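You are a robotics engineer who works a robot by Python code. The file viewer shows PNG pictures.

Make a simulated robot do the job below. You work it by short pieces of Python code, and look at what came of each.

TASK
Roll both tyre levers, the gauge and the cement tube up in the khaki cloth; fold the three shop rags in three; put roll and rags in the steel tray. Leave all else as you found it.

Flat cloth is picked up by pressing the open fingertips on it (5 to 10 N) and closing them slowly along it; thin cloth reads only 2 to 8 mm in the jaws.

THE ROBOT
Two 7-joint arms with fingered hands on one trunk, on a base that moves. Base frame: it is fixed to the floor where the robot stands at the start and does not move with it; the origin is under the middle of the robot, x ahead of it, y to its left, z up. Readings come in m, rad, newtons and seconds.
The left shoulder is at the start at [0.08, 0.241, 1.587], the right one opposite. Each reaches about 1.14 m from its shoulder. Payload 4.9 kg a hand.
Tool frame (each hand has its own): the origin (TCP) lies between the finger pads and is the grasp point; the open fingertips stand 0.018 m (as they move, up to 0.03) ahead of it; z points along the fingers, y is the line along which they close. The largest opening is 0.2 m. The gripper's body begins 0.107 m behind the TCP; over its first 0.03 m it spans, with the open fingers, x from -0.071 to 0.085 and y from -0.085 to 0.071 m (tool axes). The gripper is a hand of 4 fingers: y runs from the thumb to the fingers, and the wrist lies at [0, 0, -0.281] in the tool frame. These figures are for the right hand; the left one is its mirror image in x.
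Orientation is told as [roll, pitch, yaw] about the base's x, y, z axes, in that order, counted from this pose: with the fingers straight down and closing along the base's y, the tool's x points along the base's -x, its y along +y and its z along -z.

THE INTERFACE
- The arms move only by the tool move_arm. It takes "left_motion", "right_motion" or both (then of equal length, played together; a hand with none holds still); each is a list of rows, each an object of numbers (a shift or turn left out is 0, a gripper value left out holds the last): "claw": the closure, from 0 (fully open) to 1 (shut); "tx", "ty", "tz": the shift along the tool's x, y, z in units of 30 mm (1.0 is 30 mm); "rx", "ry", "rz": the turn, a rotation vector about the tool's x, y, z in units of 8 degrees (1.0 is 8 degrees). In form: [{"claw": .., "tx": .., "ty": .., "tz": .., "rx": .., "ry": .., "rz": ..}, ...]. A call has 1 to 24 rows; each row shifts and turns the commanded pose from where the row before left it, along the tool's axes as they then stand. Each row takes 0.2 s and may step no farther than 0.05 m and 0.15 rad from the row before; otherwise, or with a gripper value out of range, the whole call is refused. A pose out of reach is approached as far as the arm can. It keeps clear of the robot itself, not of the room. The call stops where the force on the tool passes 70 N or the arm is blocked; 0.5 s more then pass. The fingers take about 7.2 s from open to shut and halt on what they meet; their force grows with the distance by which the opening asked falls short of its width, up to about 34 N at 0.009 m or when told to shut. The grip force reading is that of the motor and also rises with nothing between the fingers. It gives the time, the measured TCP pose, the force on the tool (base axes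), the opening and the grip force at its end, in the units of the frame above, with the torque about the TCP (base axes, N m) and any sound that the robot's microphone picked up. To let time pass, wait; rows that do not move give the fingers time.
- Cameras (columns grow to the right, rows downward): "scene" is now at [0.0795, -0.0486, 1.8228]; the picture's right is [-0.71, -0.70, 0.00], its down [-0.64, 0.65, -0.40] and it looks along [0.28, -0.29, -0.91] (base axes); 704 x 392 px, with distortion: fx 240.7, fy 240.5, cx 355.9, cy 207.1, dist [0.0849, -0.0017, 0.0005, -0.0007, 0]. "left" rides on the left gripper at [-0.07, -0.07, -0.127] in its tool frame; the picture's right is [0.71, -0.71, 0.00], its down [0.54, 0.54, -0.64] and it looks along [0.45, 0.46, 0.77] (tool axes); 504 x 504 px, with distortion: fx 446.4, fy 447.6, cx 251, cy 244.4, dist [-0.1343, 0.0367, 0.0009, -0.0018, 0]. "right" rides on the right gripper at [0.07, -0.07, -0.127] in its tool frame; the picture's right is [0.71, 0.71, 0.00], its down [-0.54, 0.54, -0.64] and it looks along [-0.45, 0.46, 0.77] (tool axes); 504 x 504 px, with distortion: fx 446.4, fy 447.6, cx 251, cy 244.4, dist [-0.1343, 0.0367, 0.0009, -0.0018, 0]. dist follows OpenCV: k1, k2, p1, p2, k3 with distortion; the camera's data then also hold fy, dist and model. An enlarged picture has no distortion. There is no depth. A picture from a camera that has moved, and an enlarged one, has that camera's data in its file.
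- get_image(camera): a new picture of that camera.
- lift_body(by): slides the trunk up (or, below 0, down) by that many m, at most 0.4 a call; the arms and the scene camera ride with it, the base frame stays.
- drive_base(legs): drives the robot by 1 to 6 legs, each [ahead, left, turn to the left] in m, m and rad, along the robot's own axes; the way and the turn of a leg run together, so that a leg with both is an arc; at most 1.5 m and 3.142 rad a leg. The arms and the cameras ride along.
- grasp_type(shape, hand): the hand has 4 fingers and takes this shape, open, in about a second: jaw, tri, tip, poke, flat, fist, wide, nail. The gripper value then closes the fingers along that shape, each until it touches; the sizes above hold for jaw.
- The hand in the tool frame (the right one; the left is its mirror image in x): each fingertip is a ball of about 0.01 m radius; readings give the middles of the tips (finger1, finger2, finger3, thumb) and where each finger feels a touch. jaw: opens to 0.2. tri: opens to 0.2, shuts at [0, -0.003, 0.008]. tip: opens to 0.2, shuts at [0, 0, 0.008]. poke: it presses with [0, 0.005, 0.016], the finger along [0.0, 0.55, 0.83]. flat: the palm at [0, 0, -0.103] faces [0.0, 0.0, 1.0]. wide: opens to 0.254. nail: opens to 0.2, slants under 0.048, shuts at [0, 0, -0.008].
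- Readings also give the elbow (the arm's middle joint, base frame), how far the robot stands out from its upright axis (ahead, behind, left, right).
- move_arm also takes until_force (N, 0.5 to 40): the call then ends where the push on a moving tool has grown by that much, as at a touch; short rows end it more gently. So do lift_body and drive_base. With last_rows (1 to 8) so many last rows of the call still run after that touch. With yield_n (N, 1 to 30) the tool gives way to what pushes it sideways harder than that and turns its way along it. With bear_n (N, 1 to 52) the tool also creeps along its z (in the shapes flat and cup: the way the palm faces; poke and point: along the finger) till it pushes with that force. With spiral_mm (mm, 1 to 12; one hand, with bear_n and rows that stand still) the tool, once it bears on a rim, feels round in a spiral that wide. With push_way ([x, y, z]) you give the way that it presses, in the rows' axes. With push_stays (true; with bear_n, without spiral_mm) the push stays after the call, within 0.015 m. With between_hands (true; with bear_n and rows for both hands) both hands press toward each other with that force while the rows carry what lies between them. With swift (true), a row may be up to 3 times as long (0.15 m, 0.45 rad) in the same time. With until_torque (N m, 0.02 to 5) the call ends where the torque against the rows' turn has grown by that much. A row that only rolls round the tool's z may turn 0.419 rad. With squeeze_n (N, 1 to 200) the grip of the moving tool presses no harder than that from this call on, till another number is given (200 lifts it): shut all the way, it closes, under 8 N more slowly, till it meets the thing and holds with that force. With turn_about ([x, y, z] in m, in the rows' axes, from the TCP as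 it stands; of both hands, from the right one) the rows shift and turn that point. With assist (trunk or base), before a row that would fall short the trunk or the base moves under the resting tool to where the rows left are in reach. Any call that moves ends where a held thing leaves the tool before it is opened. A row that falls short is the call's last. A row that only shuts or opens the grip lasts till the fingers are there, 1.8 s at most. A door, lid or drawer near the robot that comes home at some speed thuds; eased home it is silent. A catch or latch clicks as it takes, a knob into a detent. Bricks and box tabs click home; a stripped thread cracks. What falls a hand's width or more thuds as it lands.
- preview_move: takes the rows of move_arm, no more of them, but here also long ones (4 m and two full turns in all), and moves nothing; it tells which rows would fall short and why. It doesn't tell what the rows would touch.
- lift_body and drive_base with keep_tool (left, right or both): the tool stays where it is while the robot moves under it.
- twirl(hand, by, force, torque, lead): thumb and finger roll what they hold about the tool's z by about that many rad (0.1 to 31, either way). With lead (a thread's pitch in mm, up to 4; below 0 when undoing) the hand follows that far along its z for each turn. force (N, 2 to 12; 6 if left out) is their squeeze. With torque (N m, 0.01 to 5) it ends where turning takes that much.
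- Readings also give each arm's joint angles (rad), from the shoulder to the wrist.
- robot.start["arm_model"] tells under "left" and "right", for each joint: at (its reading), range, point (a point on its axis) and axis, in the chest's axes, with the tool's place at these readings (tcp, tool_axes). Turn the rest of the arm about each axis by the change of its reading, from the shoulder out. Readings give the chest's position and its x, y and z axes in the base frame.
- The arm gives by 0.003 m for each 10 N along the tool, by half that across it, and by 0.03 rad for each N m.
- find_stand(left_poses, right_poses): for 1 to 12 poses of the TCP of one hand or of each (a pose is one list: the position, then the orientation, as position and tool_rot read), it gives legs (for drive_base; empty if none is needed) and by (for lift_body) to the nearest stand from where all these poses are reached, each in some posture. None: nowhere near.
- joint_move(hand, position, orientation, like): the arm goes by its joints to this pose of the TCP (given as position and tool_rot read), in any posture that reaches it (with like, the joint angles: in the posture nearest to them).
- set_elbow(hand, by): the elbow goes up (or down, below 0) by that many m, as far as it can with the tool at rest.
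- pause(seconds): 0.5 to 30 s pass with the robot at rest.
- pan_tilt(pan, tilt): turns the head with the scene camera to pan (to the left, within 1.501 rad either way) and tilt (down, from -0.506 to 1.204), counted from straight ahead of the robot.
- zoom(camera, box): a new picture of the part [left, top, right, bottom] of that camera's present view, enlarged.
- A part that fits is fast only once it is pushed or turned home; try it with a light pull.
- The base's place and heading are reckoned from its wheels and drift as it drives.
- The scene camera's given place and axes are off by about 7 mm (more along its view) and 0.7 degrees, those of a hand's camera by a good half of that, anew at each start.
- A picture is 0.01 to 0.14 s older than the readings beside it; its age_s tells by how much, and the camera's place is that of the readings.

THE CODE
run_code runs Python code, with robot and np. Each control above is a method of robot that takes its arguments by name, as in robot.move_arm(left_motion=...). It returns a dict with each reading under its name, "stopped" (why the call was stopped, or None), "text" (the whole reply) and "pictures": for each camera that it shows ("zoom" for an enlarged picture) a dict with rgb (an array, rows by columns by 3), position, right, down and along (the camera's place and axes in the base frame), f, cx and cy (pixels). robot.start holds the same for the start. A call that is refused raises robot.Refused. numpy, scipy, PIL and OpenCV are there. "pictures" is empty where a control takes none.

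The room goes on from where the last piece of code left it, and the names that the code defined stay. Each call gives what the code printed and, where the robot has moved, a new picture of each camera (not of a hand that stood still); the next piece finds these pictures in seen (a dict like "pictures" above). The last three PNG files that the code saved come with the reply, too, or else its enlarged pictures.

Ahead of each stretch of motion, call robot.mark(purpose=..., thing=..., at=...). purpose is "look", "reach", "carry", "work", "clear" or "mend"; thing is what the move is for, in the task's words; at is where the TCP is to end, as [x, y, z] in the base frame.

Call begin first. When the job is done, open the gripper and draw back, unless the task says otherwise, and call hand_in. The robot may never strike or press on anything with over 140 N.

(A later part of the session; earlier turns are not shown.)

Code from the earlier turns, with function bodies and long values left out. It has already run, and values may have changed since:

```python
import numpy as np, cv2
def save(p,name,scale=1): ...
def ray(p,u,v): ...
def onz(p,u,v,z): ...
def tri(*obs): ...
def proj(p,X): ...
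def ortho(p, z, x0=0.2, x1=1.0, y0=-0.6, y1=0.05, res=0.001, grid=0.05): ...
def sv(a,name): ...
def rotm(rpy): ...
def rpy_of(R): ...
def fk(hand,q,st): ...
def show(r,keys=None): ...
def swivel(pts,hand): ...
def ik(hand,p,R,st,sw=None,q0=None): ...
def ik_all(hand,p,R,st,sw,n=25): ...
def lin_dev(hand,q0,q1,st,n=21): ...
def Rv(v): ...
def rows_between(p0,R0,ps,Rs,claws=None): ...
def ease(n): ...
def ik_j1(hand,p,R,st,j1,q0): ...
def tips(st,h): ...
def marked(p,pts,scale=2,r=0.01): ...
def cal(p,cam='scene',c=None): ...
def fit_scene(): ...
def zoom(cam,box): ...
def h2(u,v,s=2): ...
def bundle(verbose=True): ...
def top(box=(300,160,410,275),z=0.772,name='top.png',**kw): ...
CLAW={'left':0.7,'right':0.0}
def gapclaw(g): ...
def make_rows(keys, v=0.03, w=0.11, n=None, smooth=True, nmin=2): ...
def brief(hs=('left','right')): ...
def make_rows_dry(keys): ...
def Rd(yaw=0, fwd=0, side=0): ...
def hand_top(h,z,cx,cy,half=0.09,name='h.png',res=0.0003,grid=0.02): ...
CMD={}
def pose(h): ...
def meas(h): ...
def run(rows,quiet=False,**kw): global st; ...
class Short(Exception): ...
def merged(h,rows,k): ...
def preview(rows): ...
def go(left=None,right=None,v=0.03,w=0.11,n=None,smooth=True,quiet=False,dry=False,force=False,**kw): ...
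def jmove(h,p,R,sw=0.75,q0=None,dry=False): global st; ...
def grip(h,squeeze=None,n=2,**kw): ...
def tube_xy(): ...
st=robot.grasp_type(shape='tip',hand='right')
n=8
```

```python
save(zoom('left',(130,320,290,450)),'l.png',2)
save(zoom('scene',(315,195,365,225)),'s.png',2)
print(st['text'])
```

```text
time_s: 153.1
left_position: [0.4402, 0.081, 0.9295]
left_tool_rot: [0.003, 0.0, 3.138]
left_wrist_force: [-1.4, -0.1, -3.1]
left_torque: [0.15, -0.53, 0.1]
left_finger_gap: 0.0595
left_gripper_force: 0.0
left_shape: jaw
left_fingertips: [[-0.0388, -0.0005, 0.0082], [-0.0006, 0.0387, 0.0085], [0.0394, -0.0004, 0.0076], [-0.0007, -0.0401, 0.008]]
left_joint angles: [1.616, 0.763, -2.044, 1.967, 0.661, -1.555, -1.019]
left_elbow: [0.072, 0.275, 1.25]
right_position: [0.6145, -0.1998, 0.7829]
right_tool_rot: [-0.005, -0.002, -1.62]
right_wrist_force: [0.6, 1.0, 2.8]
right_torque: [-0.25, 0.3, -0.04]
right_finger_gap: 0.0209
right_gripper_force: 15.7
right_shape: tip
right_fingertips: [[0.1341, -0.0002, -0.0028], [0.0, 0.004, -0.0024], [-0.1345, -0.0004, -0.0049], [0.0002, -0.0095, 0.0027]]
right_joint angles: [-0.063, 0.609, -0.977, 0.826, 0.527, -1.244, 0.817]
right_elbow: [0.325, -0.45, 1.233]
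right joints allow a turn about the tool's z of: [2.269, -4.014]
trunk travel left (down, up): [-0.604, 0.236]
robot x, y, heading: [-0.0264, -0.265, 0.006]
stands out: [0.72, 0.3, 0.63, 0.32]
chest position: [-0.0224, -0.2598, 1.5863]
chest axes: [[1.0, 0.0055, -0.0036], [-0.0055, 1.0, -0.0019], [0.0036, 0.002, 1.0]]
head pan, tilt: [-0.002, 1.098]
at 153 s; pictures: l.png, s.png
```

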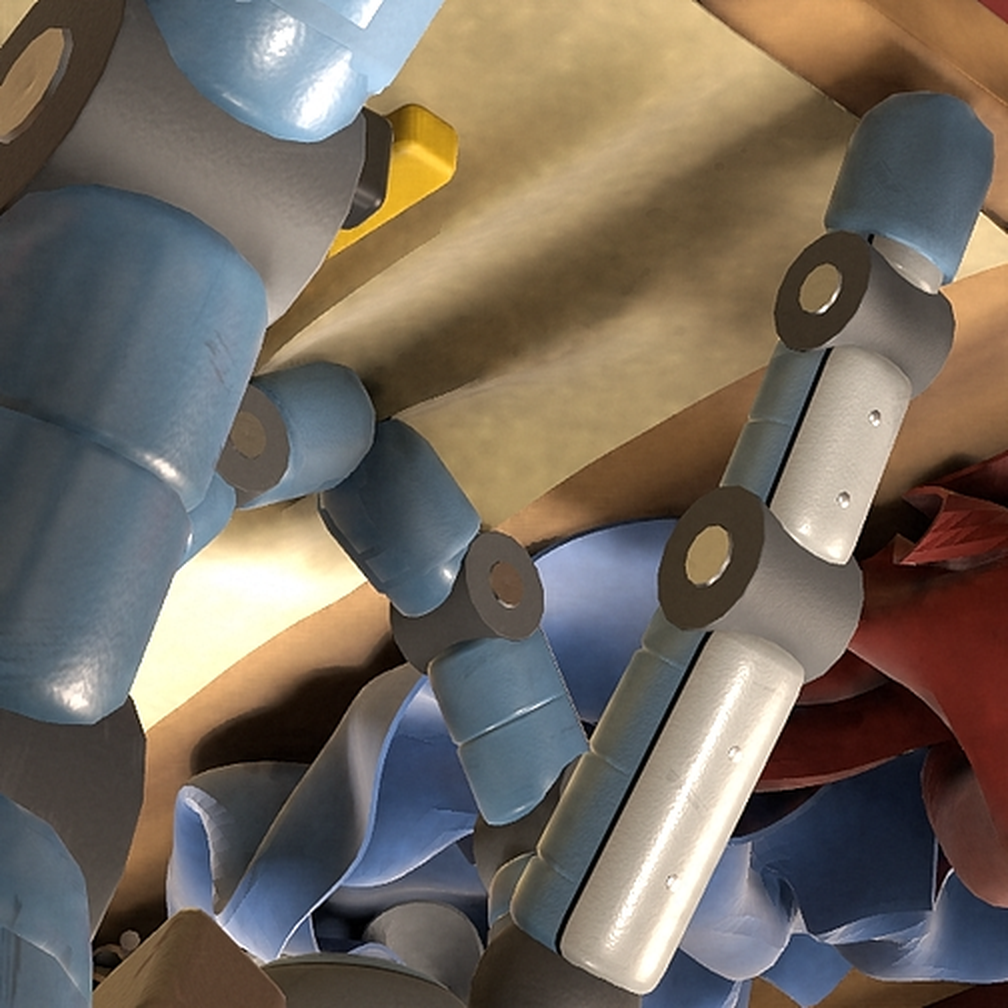

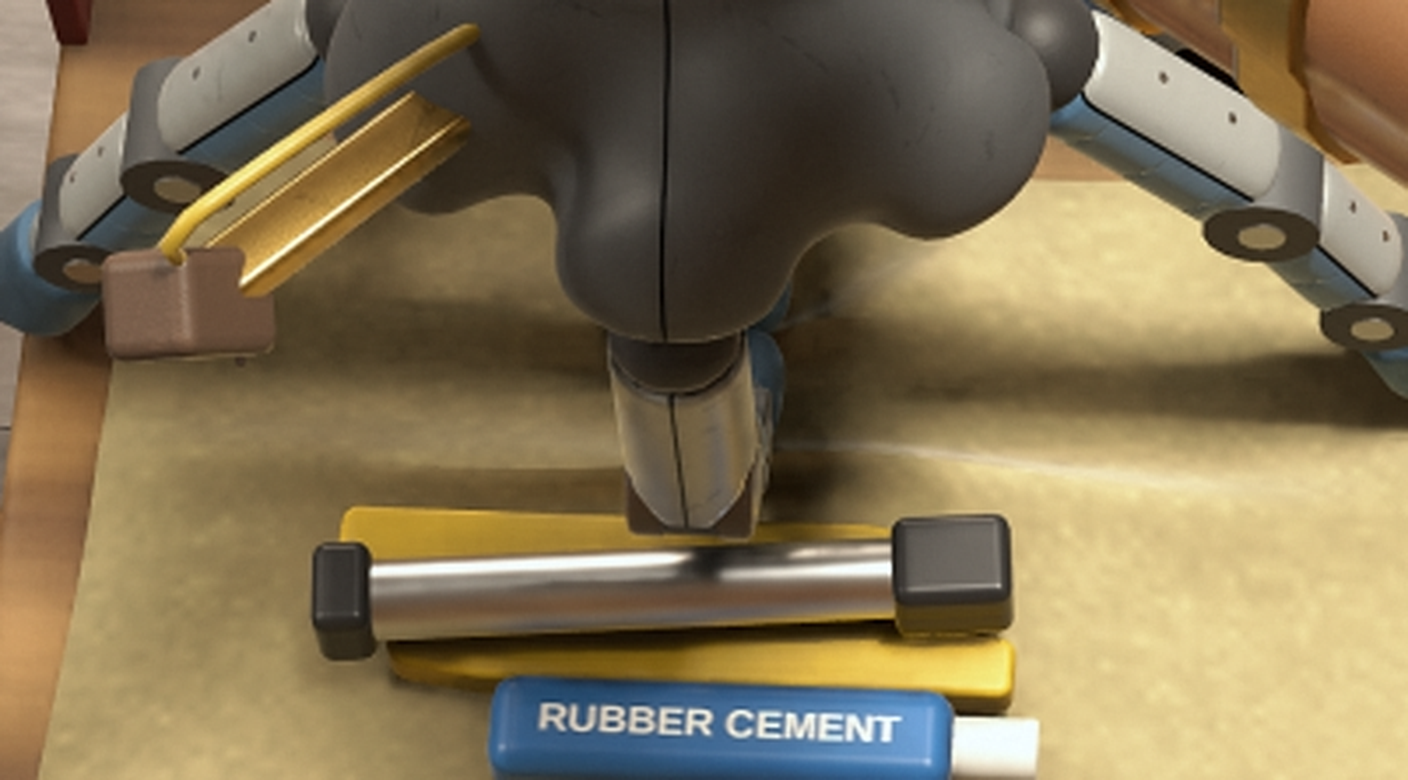

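```python
grip('right',30)
print(st['right_fingertips'])
p,R=meas('right');CMD['right']=(p,R)
go(right=[([0.613,-0.2,0.81],None)],v=0.006)
print(st['right_fingertips'])
save(zoom('left',(130,320,290,450)),'l.png',1.5)
Rp=hand_top('right',0.773,0.62,-0.2,half=0.12,res=0.0003,grid=0.01)
```

```text
right p [0.6151, -0.1998, 0.7857] rot [-0.005, 0.0, -1.62] F [0.0, 0.9, 6.3] gap 0.0101 gf 30.0 q [-0.06  0.61 -0.98  0.83  0.53 -1.25  0.82]
t 154.2 stopped None ['left_mean force: [-1.3, -0.13, -3.01]', 'right_mean force: [0.15, 0.83, 6.06]', "right joints allow a turn about the tool's z of: [2.269, -4.014]"]
[[0.1211, 0.0002, 0.004], [-0.0006, 0.0046, 0.0024], [-0.1171, -0.0002, 0.0061], [0.0005, -0.0082, 0.0041]]
right p [0.613, -0.2006, 0.7985] rot [-0.003, 0.0, -1.62] F [0.8, 0.5, -0.5] gap 0.0062 gf 0.0 q [-0.03  0.59 -0.98  0.9   0.5  -1.3   0.83]
t 155.1 stopped stopped in row 4 (right hand): the held thing left the tool; the commanded pose is now the measured one ["right joints allow a turn about the tool's z of: [2.269, -4.014]", 'stopped in row 4 (right hand): the held thing left the tool; the commanded pose is now the measured one']
Traceback (most recent call last):
  File "code54", line 5, in <module>
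    go(right=[([0.613,-0.2,0.81],None)],v=0.006)
    ~~^^^^^^^^^^^^^^^^^^^^^^^^^^^^^^^^^^^^^^^^^^
  File "code32", line 21, in go
    if st['stopped'] and 'until_force' not in kw: raise Short(st['stopped'])
                                                  ^^^^^^^^^^^^^^^^^^^^^^^^^^
Short: stopped in row 4 (right hand): the held thing left the tool; the commanded pose is now the measured one
at 155 s; pictures: scene, right
```

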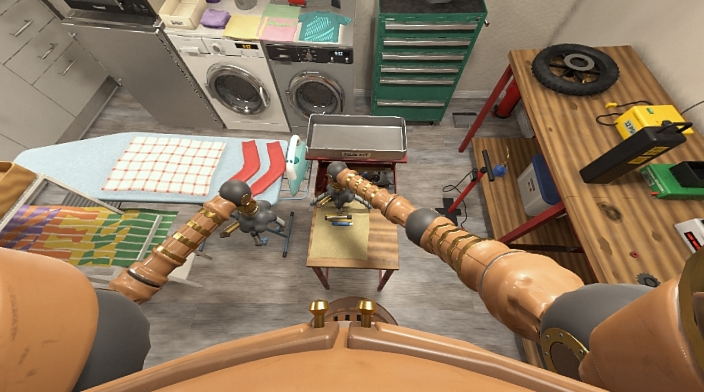

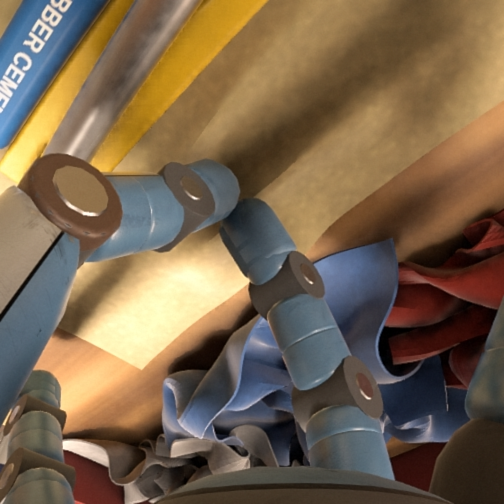

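```python
print(st['right_fingertips'])
save(zoom('left',(130,320,290,450)),'l.png',1.5)
save(zoom('right',(100,60,400,360)),'a.png',1.5)
Rp=hand_top('right',0.773,0.62,-0.2,half=0.12,res=0.0003,grid=0.01)
```

```text
[[0.1288, 0.0002, -0.0012], [0.0007, 0.0066, 0.0042], [-0.1291, -0.0003, 0.0], [-0.0003, -0.0093, 0.0077]]
at 155 s; pictures: l.png, a.png, h.png
```

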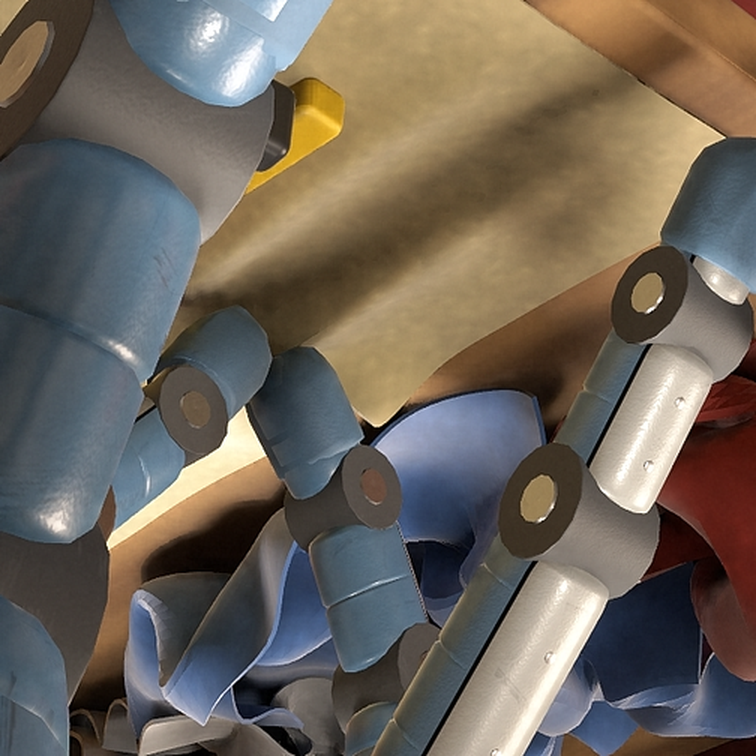

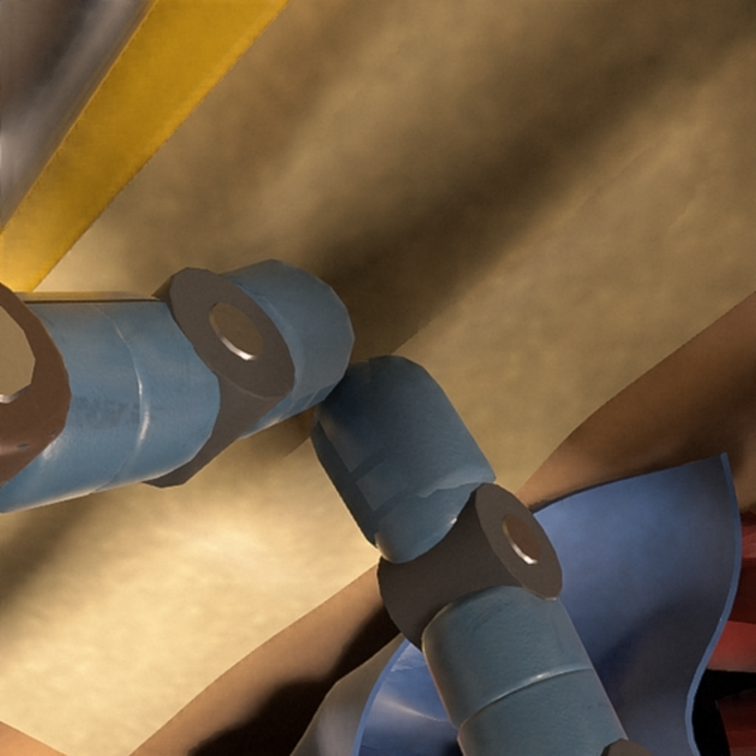

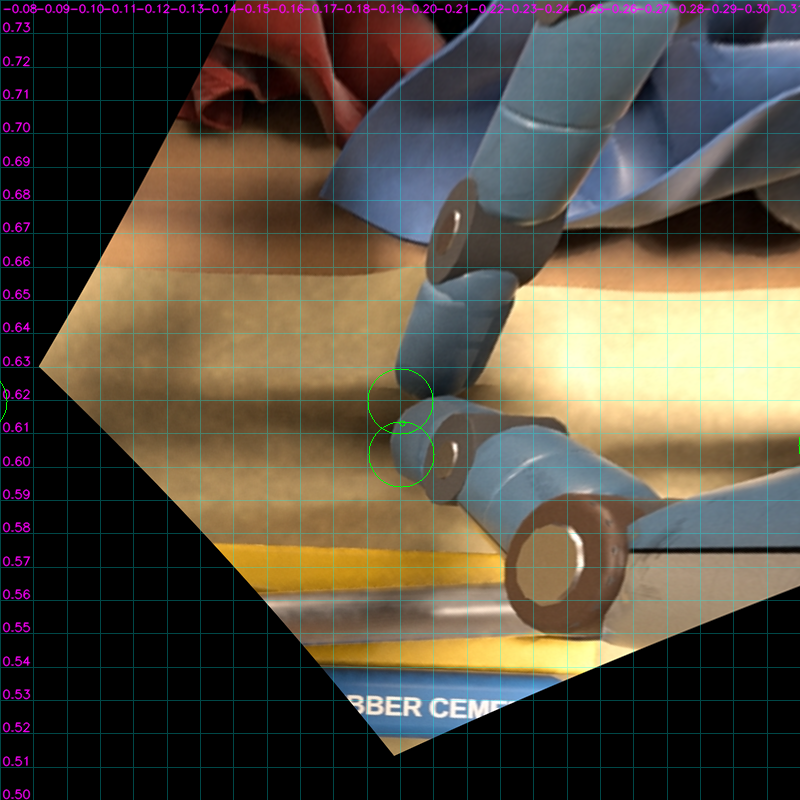

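```python
grip('right',30)
print(st['right_fingertips'])
robot.mark(purpose='work',thing='khaki cloth',at=[0.605,-0.2,0.82])
try: go(right=[([0.605,-0.2,0.818],None)],v=0.005)
except Short as e: print(e)
print(st['right_fingertips'])
save(zoom('left',(130,320,290,480)),'l.png',1.5)
save(zoom('right',(100,60,400,360)),'a.png',1.5)
```

```text
right p [0.613, -0.2006, 0.7983] rot [-0.005, -0.002, -1.62] F [0.6, 0.2, -0.5] gap 0.0 gf 30.0 q [-0.03  0.59 -0.98  0.9   0.51 -1.3   0.83]
t 156.2 stopped None ['left_mean force: [-1.15, -0.37, -2.95]', 'right_mean force: [0.64, 0.23, -0.4]', "right joints allow a turn about the tool's z of: [2.269, -4.014]"]
[[0.1375, -0.0001, -0.0062], [0.0008, 0.0052, 0.0116], [-0.1369, -0.0001, -0.0061], [-0.0006, -0.0067, 0.011]]
right p [0.6049, -0.2002, 0.8179] rot [-0.005, 0.0, -1.62] F [0.3, 0.5, -0.4] gap 0.0 gf 21.5 q [ 0.02  0.56 -0.99  1.01  0.48 -1.37  0.84]
t 158.0 stopped None ["right joints allow a turn about the tool's z of: [2.269, -4.189]"]
[[0.1153, -0.0002, 0.0066], [0.0008, 0.0052, 0.0116], [-0.115, 0.0007, 0.006], [-0.0006, -0.0067, 0.011]]
at 158 s; pictures: scene, right, l.png, a.png
```

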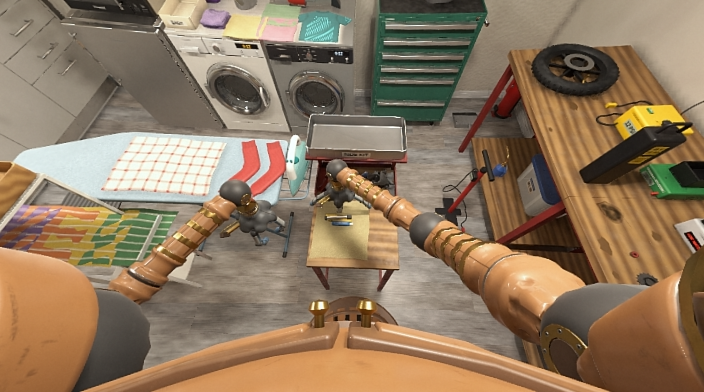

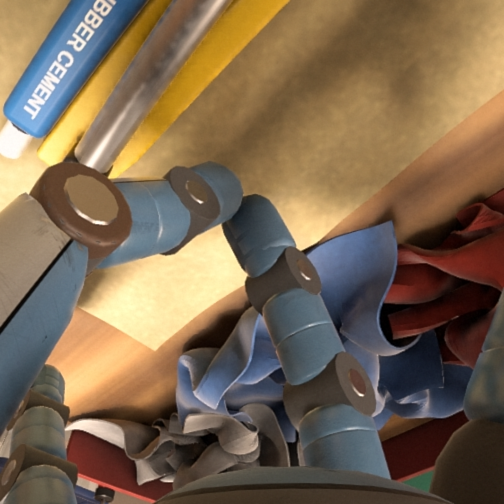

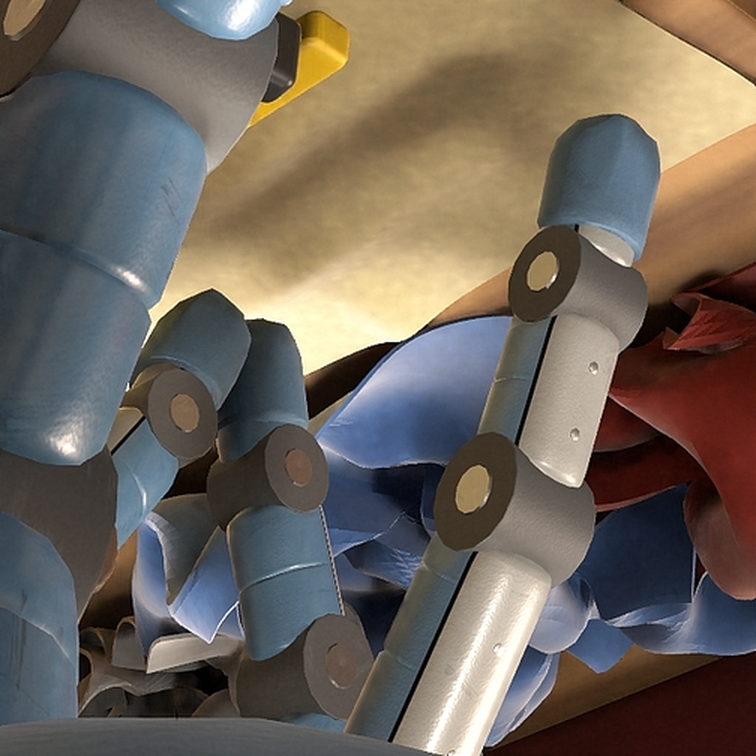

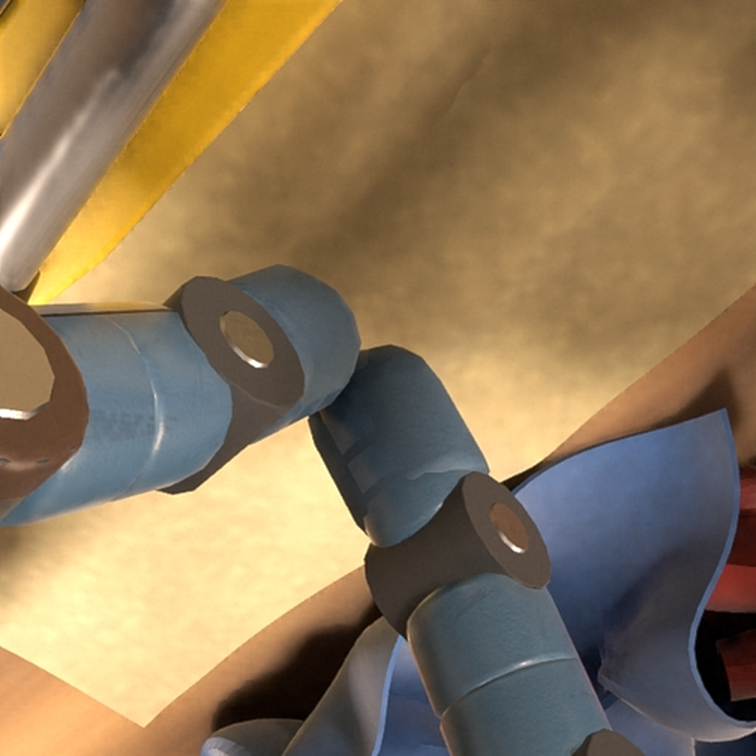

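```python
Rp=hand_top('right',0.773,0.62,-0.2,half=0.12,res=0.0003,grid=0.01,name='h.png')
Lp=hand_top('left',0.773,0.62,-0.2,half=0.12,res=0.0003,grid=0.01,name='l.png')
save(zoom('scene',(310,190,375,230)),'s.png',2)
```

```text
at 158 s; pictures: h.png, l.png, s.png
```

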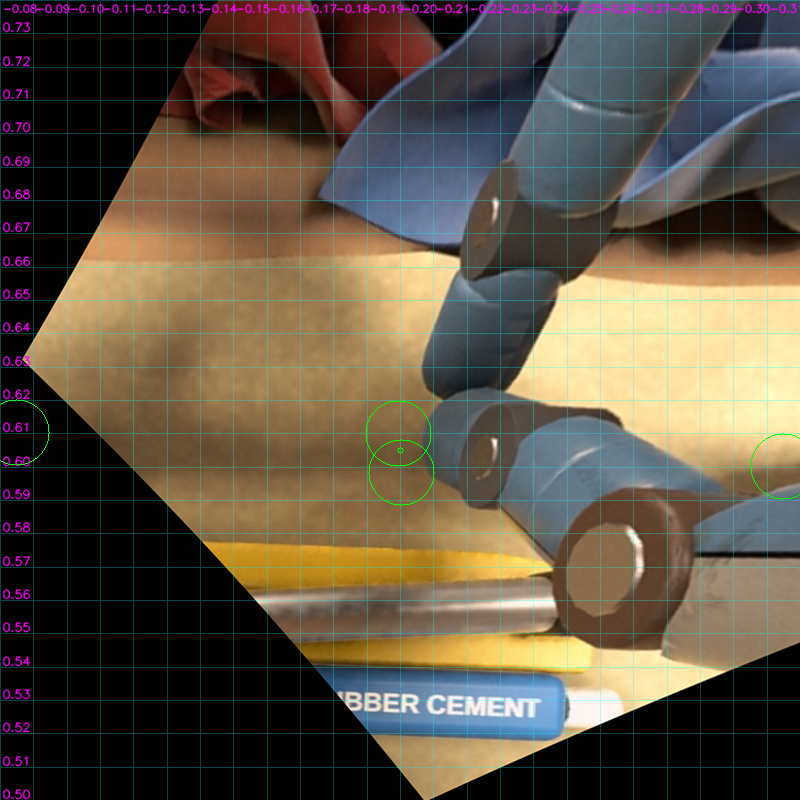

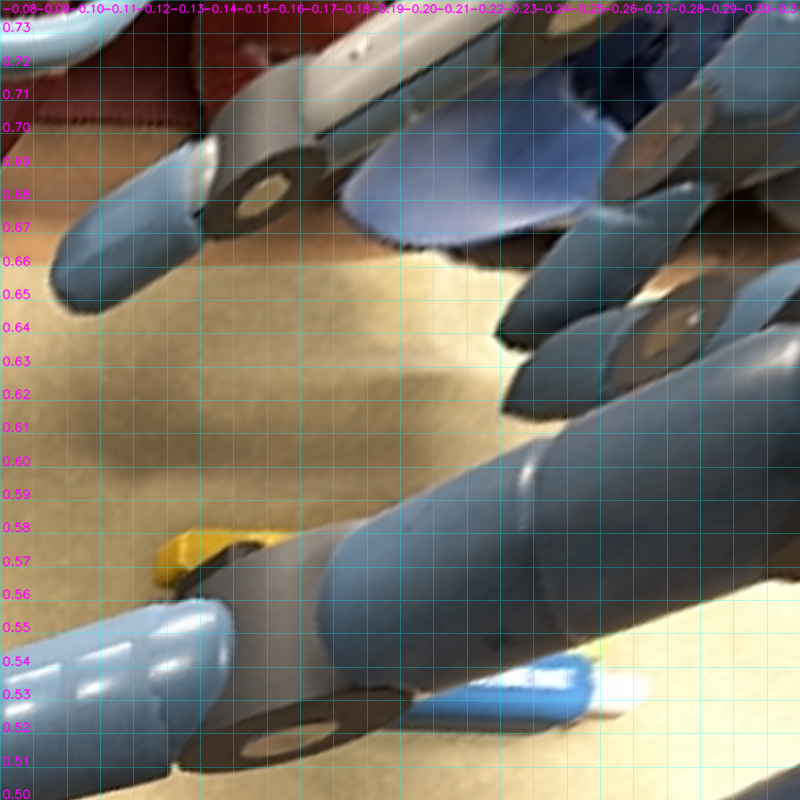

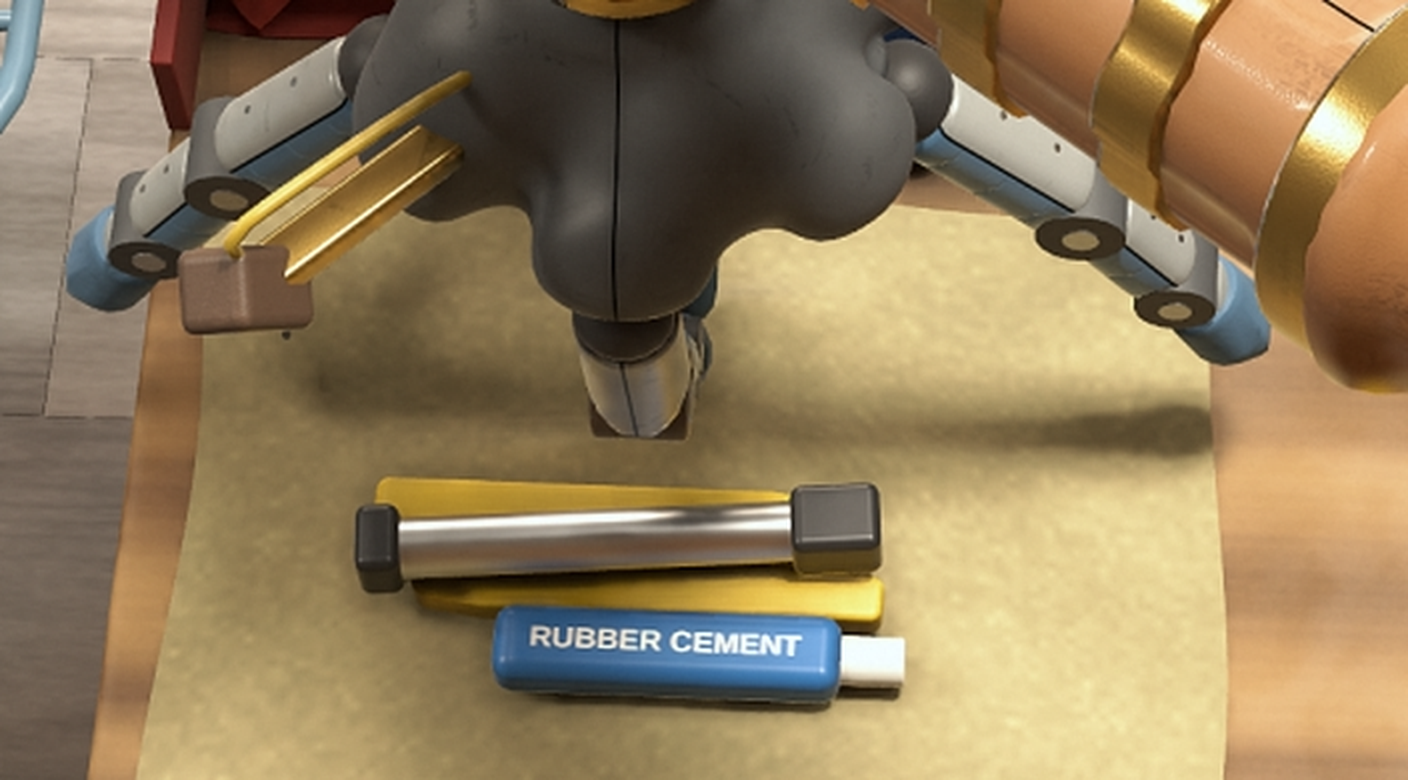

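```python
robot.mark(purpose='mend',thing='khaki cloth',at=[0.465,-0.2,0.79])
go(right=[([0.57,-0.2,0.86],Rd(-80),0.6),([0.50,-0.2,0.865],Rd(-60),0.3)],v=0.02,quiet=True)
st=robot.grasp_type(shape='jaw',hand='right');CLAW['right']=0
go(right=[([0.47,-0.198,0.845],Rd(-47.5),gapclaw(0.08)),([0.46,-0.197,0.81],None,gapclaw(0.062)),([0.46,-0.197,0.794],None)],v=0.015)
robot.mark(purpose='work',thing='khaki cloth',at=[0.395,-0.194,0.789])
run({'right':[dict()]*3},bear_n=5)
print(st['right_fingertips'])
p,R=pose('right');d=R.T@np.array([-0.065,0.003,0])/0.03;n=13
run({'right':[dict(tx=d[0]/n,ty=d[1]/n)]*n},bear_n=5)
print(st['right_fingertips'])
T0=top()
```

```text
right p [0.4597, -0.1972, 0.7944] rot [-0.003, -0.003, -0.827] F [-1.3, 0.4, 2.5] gap 0.0614 gf 0.0 q [ 0.36  0.32 -1.35  1.37  0.31 -1.45  0.2 ]
t 168.6 stopped None ["right joints allow a turn about the tool's z of: [2.967, -4.014]"]
right p [0.4597, -0.1973, 0.7932] rot [-0.003, -0.003, -0.827] F [-0.6, 0.5, 2.7] gap 0.0612 gf 0.0 q [ 0.36  0.32 -1.35  1.37  0.31 -1.45  0.2 ]
t 169.3 stopped None ['left_mean force: [-1.16, -0.45, -3.05]', 'right_mean force: [-0.82, 0.28, 2.67]', "right joints allow a turn about the tool's z of: [2.967, -4.014]"]
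[[0.0399, 0.0001, 0.0079], [0.0007, 0.0409, 0.0079], [-0.0404, 0.0004, 0.0082], [0.0001, -0.0397, 0.0081]]
right p [0.3954, -0.1926, 0.7899] rot [0.002, -0.002, -0.827] F [2.3, -1.1, 6.6] gap 0.0619 gf 0.1 q [ 0.61  0.12 -1.48  1.48  0.12 -1.49  0.12]
t 172.4 stopped None ["right joints allow a turn about the tool's z of: [2.967, -4.189]"]
[[0.0402, 0.0, 0.0085], [0.0007, 0.0409, 0.0079], [-0.0404, 0.0004, 0.0082], [0.0, -0.0412, 0.0079]]
at 173 s; pictures: scene, right, top.png
```

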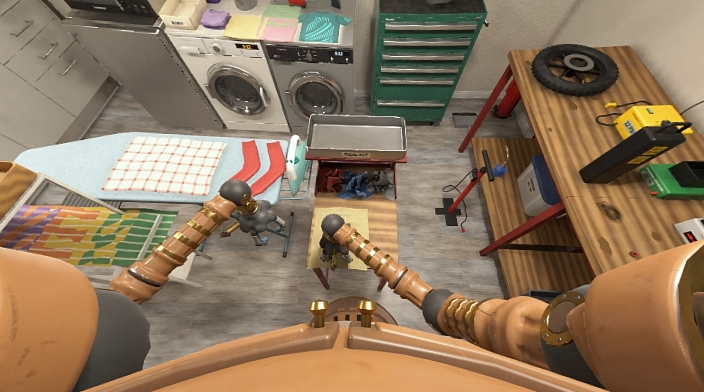

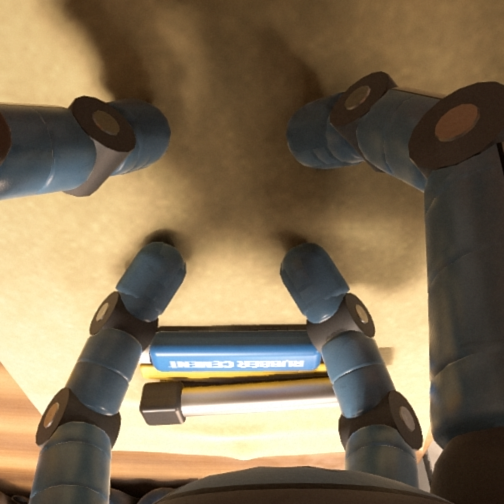

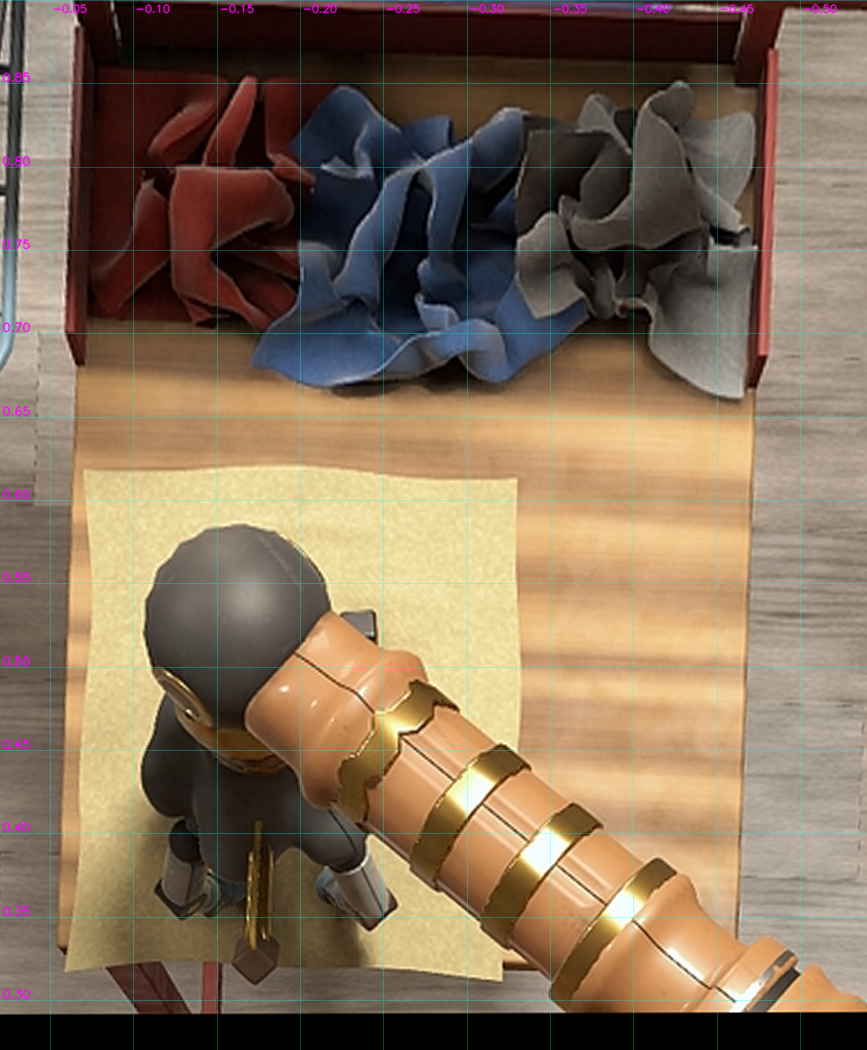

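```python
p,R=pose('right');d=R.T@np.array([-0.02,0.0,0])/0.03;n=4
run({'right':[dict(tx=d[0]/n,ty=d[1]/n)]*n},bear_n=6,quiet=True)
robot.mark(purpose='reach',thing='khaki cloth',at=[0.6,-0.2,0.79])
p,R=pose('right')
go(right=[([p[0]+0.003,p[1],0.82],None),([0.48,-0.198,0.855],None),([0.595,-0.2,0.835],None,gapclaw(0.07)),([0.605,-0.2,0.81],None)],v=0.025)
Rp=hand_top('right',0.773,0.58,-0.2,half=0.1,res=0.00025,grid=0.01)
T0=top()
```

```text
right p [0.6043, -0.2016, 0.809] rot [-0.005, 0.0, -0.827] F [-0.9, -0.5, 2.4] gap 0.0691 gf 0.1 q [ 0.05  0.6  -1.12  0.99  0.55 -1.32  0.09]
t 177.1 stopped None ["right joints allow a turn about the tool's z of: [3.142, -3.316]"]
at 177 s; pictures: scene, right, h.png, top.png
```

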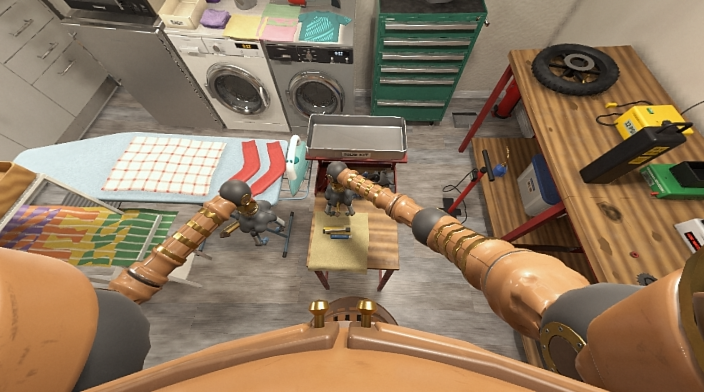

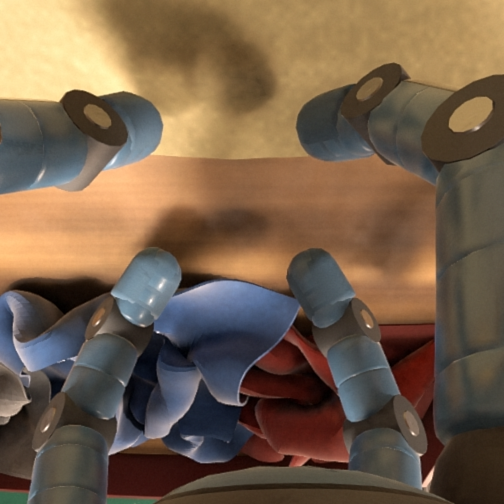

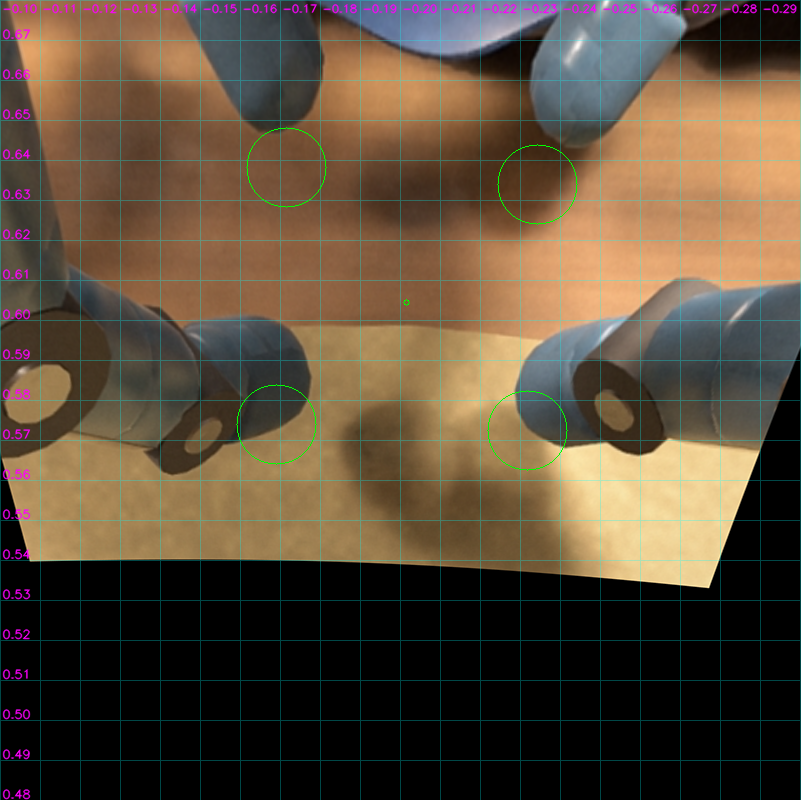

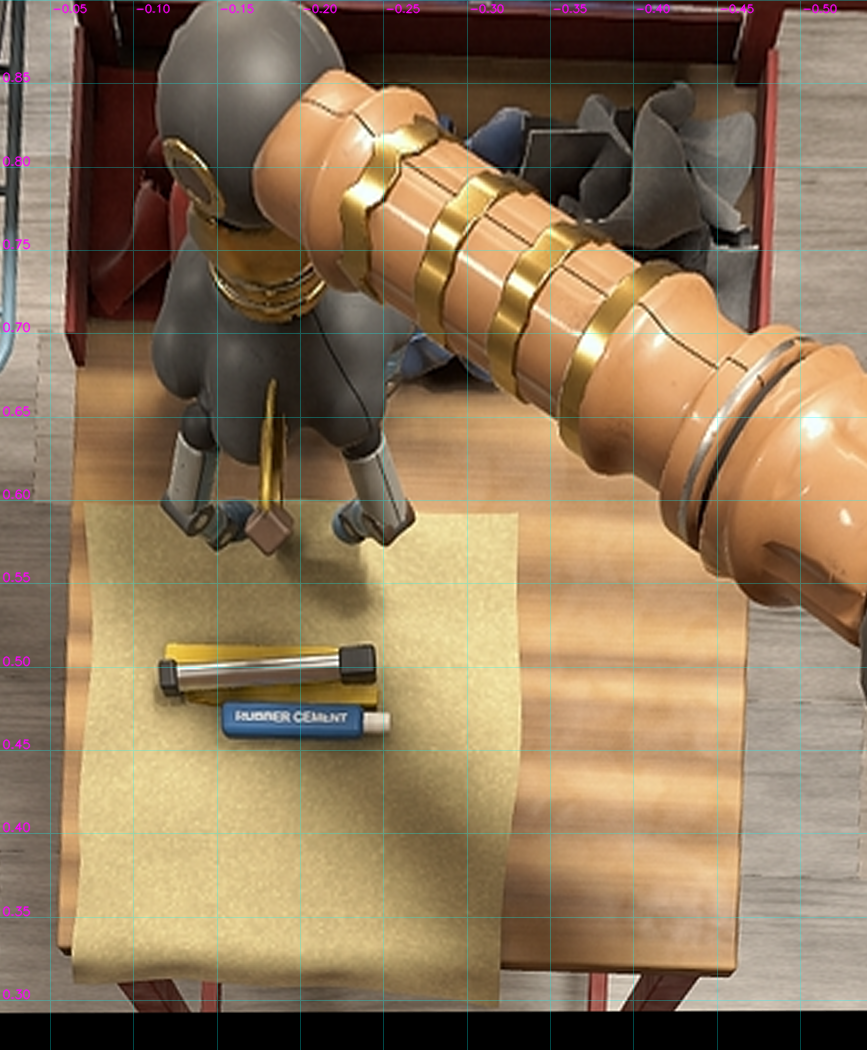

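```python
go(right=[([0.617,-0.2,0.7915],Rd(-47.5))],v=0.008,quiet=True)
run({'right':[dict()]*3},bear_n=6)
def close_rows(h,g0,g1,shift=(0,0,0),step=0.003):
    n=max(1,int(np.ceil(abs(g0-g1)/step-1e-6)));d=pose(h)[1].T@np.array(shift,float)/0.03/n
    return [dict(claw=gapclaw(g0+(g1-g0)*(i+1)/n),tx=float(d[0]),ty=float(d[1]),tz=float(d[2])) for i in range(n)]
robot.mark(purpose='work',thing='khaki cloth',at=[0.597,-0.2,0.79])
run({'right':close_rows('right',0.07,0.034,(-0.011,0,0))},bear_n=6,squeeze_n=12)
print(st['right_fingertips'])
save(zoom('left',(130,280,310,450)),'l.png',1.5)
```

```text
right p [0.6172, -0.2, 0.7895] rot [-0.002, 0.0, -0.827] F [-1.6, -0.3, 1.9] gap 0.0691 gf 0.1 q [-0.02  0.64 -1.08  0.85  0.59 -1.24  0.06]
t 178.7 stopped None ['left_mean force: [-1.52, 0.24, -3.63]', 'right_mean force: [-1.33, -0.06, 1.76]', "right joints allow a turn about the tool's z of: [3.142, -3.142]"]
right p [0.615, -0.1994, 0.7888] rot [-0.002, 0.0, -0.827] F [0.4, 1.3, 7.7] gap 0.0535 gf 0.1 q [-0.02  0.64 -1.08  0.85  0.59 -1.24  0.06]
t 180.9 stopped stopped in row 5 (right hand): the held thing left the tool; the commanded pose is now the measured one ['right_touch: [-, [0.0005, 0.0345, 0.0192], [-0.034, 0.0004, 0.0187], -]', "right joints allow a turn about the tool's z of: [3.142, -3.316]", 'stopped in row 5 (right hand): the held thing left the tool; the commanded pose is now the measured one']
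[[0.035, -0.0003, 0.0067], [-0.0001, 0.0362, 0.0081], [-0.0359, -0.0004, 0.0075], [-0.0003, -0.0349, 0.008]]
at 181 s; pictures: scene, right, l.png
```

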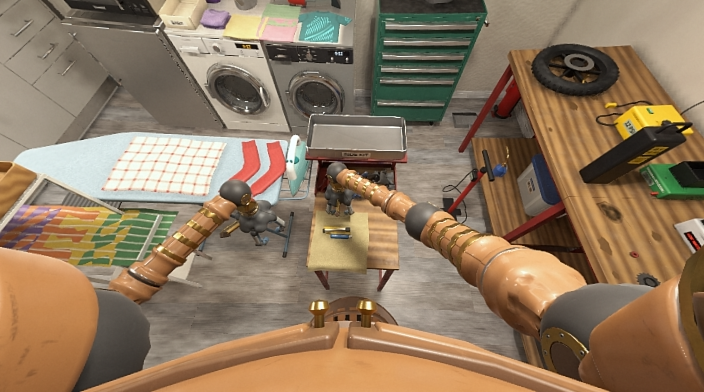

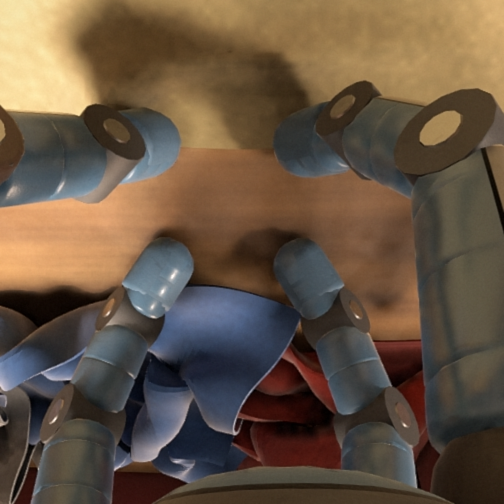

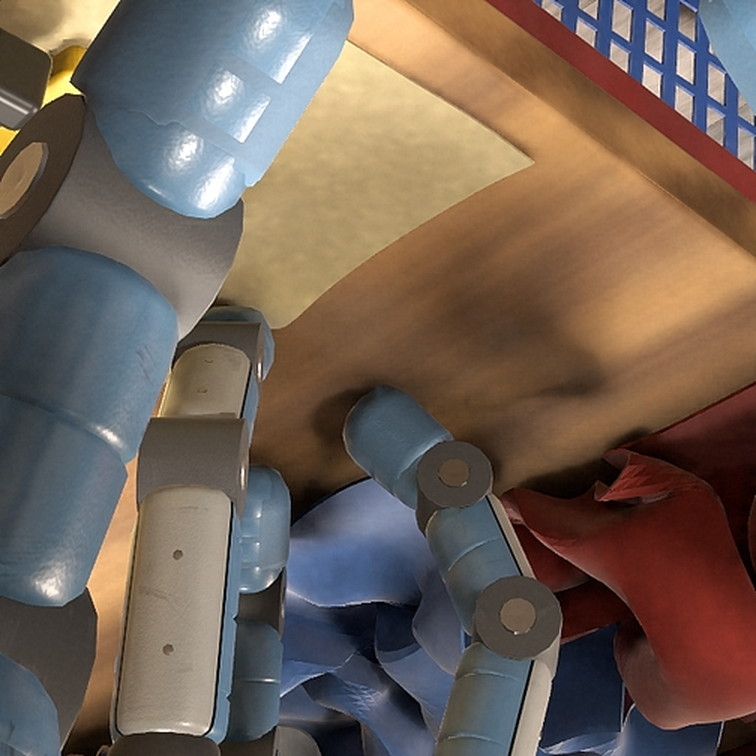

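```python
CLAW['right']=gapclaw(0.053)
run({'right':close_rows('right',0.053,0.026,(-0.011,0,0))},bear_n=7,squeeze_n=12)
print(st['right_fingertips'])
save(zoom('right',(100,40,400,340)),'a.png',1.5)
save(zoom('scene',(315,195,365,225)),'s.png',1.5)
```

```text
right p [0.603, -0.2004, 0.7836] rot [-0.003, -0.002, -0.827] F [-0.1, 0.2, 5.3] gap 0.0307 gf 11.9 q [-0.    0.61 -1.09  0.88  0.56 -1.25  0.08]
t 183.6 stopped None ["right joints allow a turn about the tool's z of: [3.142, -3.316]"]
[[0.0103, 0.0, 0.0006], [0.0005, 0.0115, 0.0011], [-0.0107, -0.0006, 0.0008], [0.0001, -0.0154, 0.002]]
at 184 s; pictures: scene, right, a.png, s.png
```

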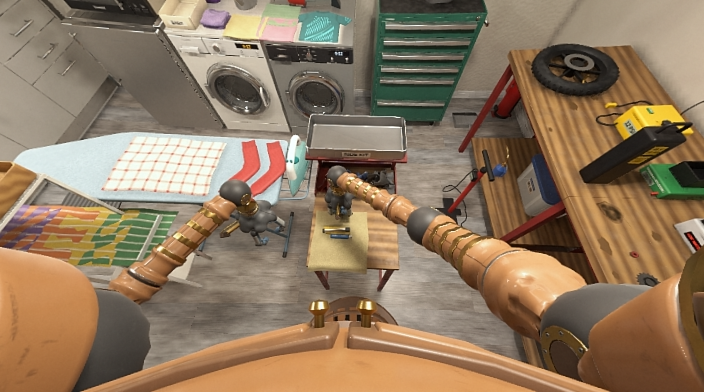

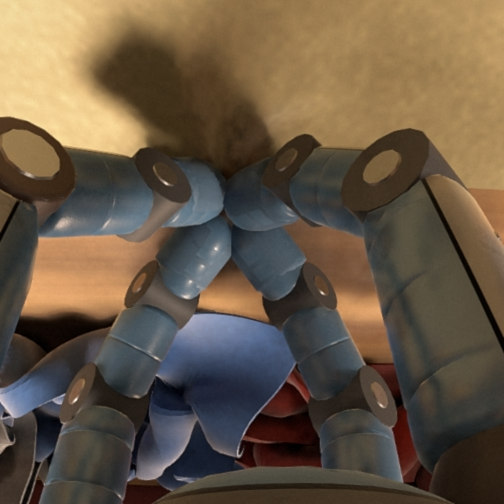

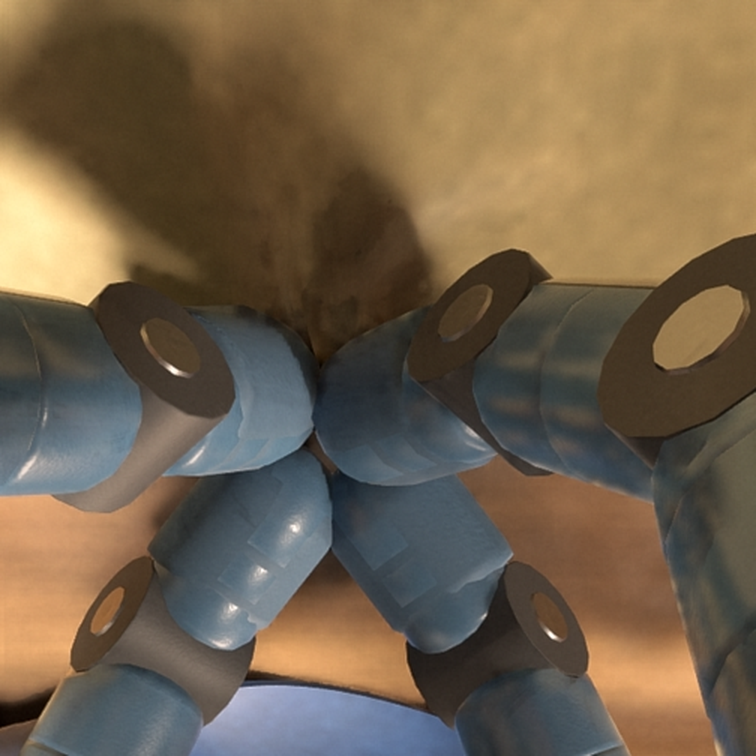

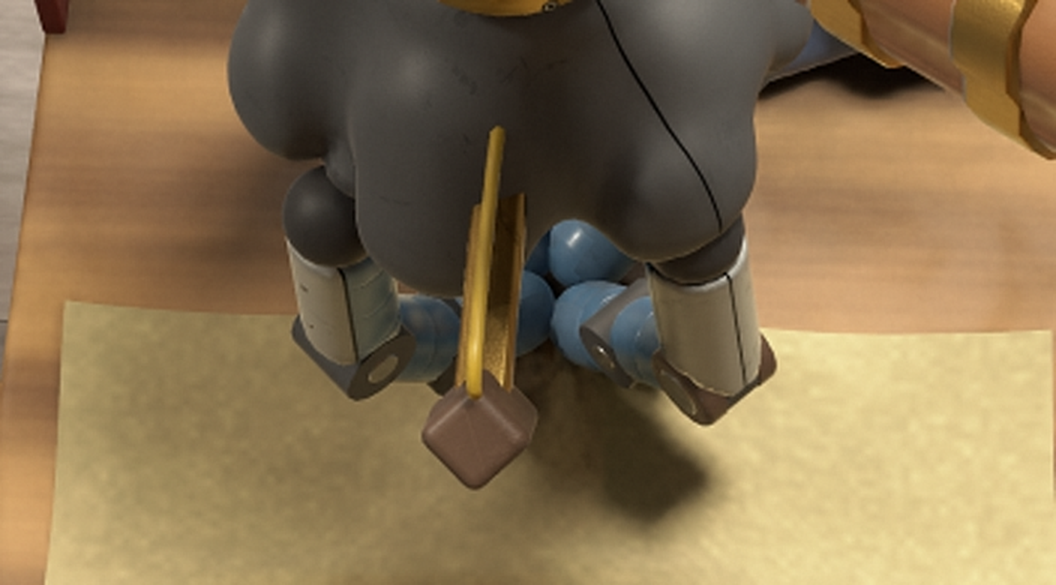

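```python
p,R=meas('right');CMD['right']=(p,R)
run({'right':[dict(claw=1.0)]*2},squeeze_n=12);print(st['right_fingertips'])
for k in range(3):
    run({'right':[dict(claw=1.0,tz=-0.04)]*3+[dict(claw=1.0)]},squeeze_n=12);print(st['right_fingertips'])
save(zoom('right',(100,40,400,340)),'a.png',1.5)
save(zoom('scene',(315,195,365,225)),'s.png',1.5)
```

```text
right p [0.6032, -0.2004, 0.7841] rot [-0.003, 0.0, -0.827] F [-0.3, 0.2, 6.6] gap 0.0259 gf 12.2 q [-0.    0.61 -1.09  0.88  0.56 -1.25  0.08]
t 184.4 stopped None ['left_mean force: [-1.23, 0.67, -3.72]', 'right_mean force: [-0.14, 0.2, 5.87]', "right joints allow a turn about the tool's z of: [3.142, -3.316]"]
[[0.0114, -0.0002, 0.0017], [0.0005, 0.0115, 0.0022], [-0.0105, -0.0007, 0.0021], [0.0006, -0.0136, 0.0031]]
right p [0.6025, -0.2003, 0.7861] rot [-0.002, 0.0, -0.827] F [0.4, 1.2, 1.5] gap 0.0223 gf 12.3 q [ 0.    0.6  -1.09  0.9   0.56 -1.26  0.08]
t 185.3 stopped None ["right joints allow a turn about the tool's z of: [3.142, -3.316]"]
[[0.01, -0.0009, 0.0024], [-0.0002, 0.0117, 0.0031], [-0.0103, -0.0018, 0.0029], [0.0006, -0.0137, 0.0042]]
right p [0.6026, -0.2003, 0.7894] rot [-0.002, 0.0, -0.827] F [-0.4, 0.7, 1.4] gap 0.0223 gf 11.8 q [ 0.01  0.6  -1.1   0.92  0.55 -1.27  0.08]
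t 186.3 stopped None ["right joints allow a turn about the tool's z of: [3.142, -3.316]"]
[[0.01, -0.0009, 0.0024], [-0.0002, 0.0117, 0.0031], [-0.0103, -0.0018, 0.0029], [0.0006, -0.0137, 0.0042]]
right p [0.603, -0.1999, 0.7925] rot [-0.002, 0.0, -0.827] F [-0.2, 0.9, 0.3] gap 0.0168 gf 0.0 q [ 0.02  0.6  -1.1   0.92  0.55 -1.28  0.08]
t 187.7 stopped stopped in row 4 (right hand): the held thing left the tool; the commanded pose is now the measured one ["right joints allow a turn about the tool's z of: [3.142, -3.316]", 'stopped in row 4 (right hand): the held thing left the tool; the commanded pose is now the measured one']
[[0.0149, 0.0, 0.0071], [0.0004, 0.0149, 0.0069], [-0.0134, -0.0005, 0.007], [-0.0002, -0.0169, 0.0075]]
at 188 s; pictures: scene, right, a.png, s.png
```

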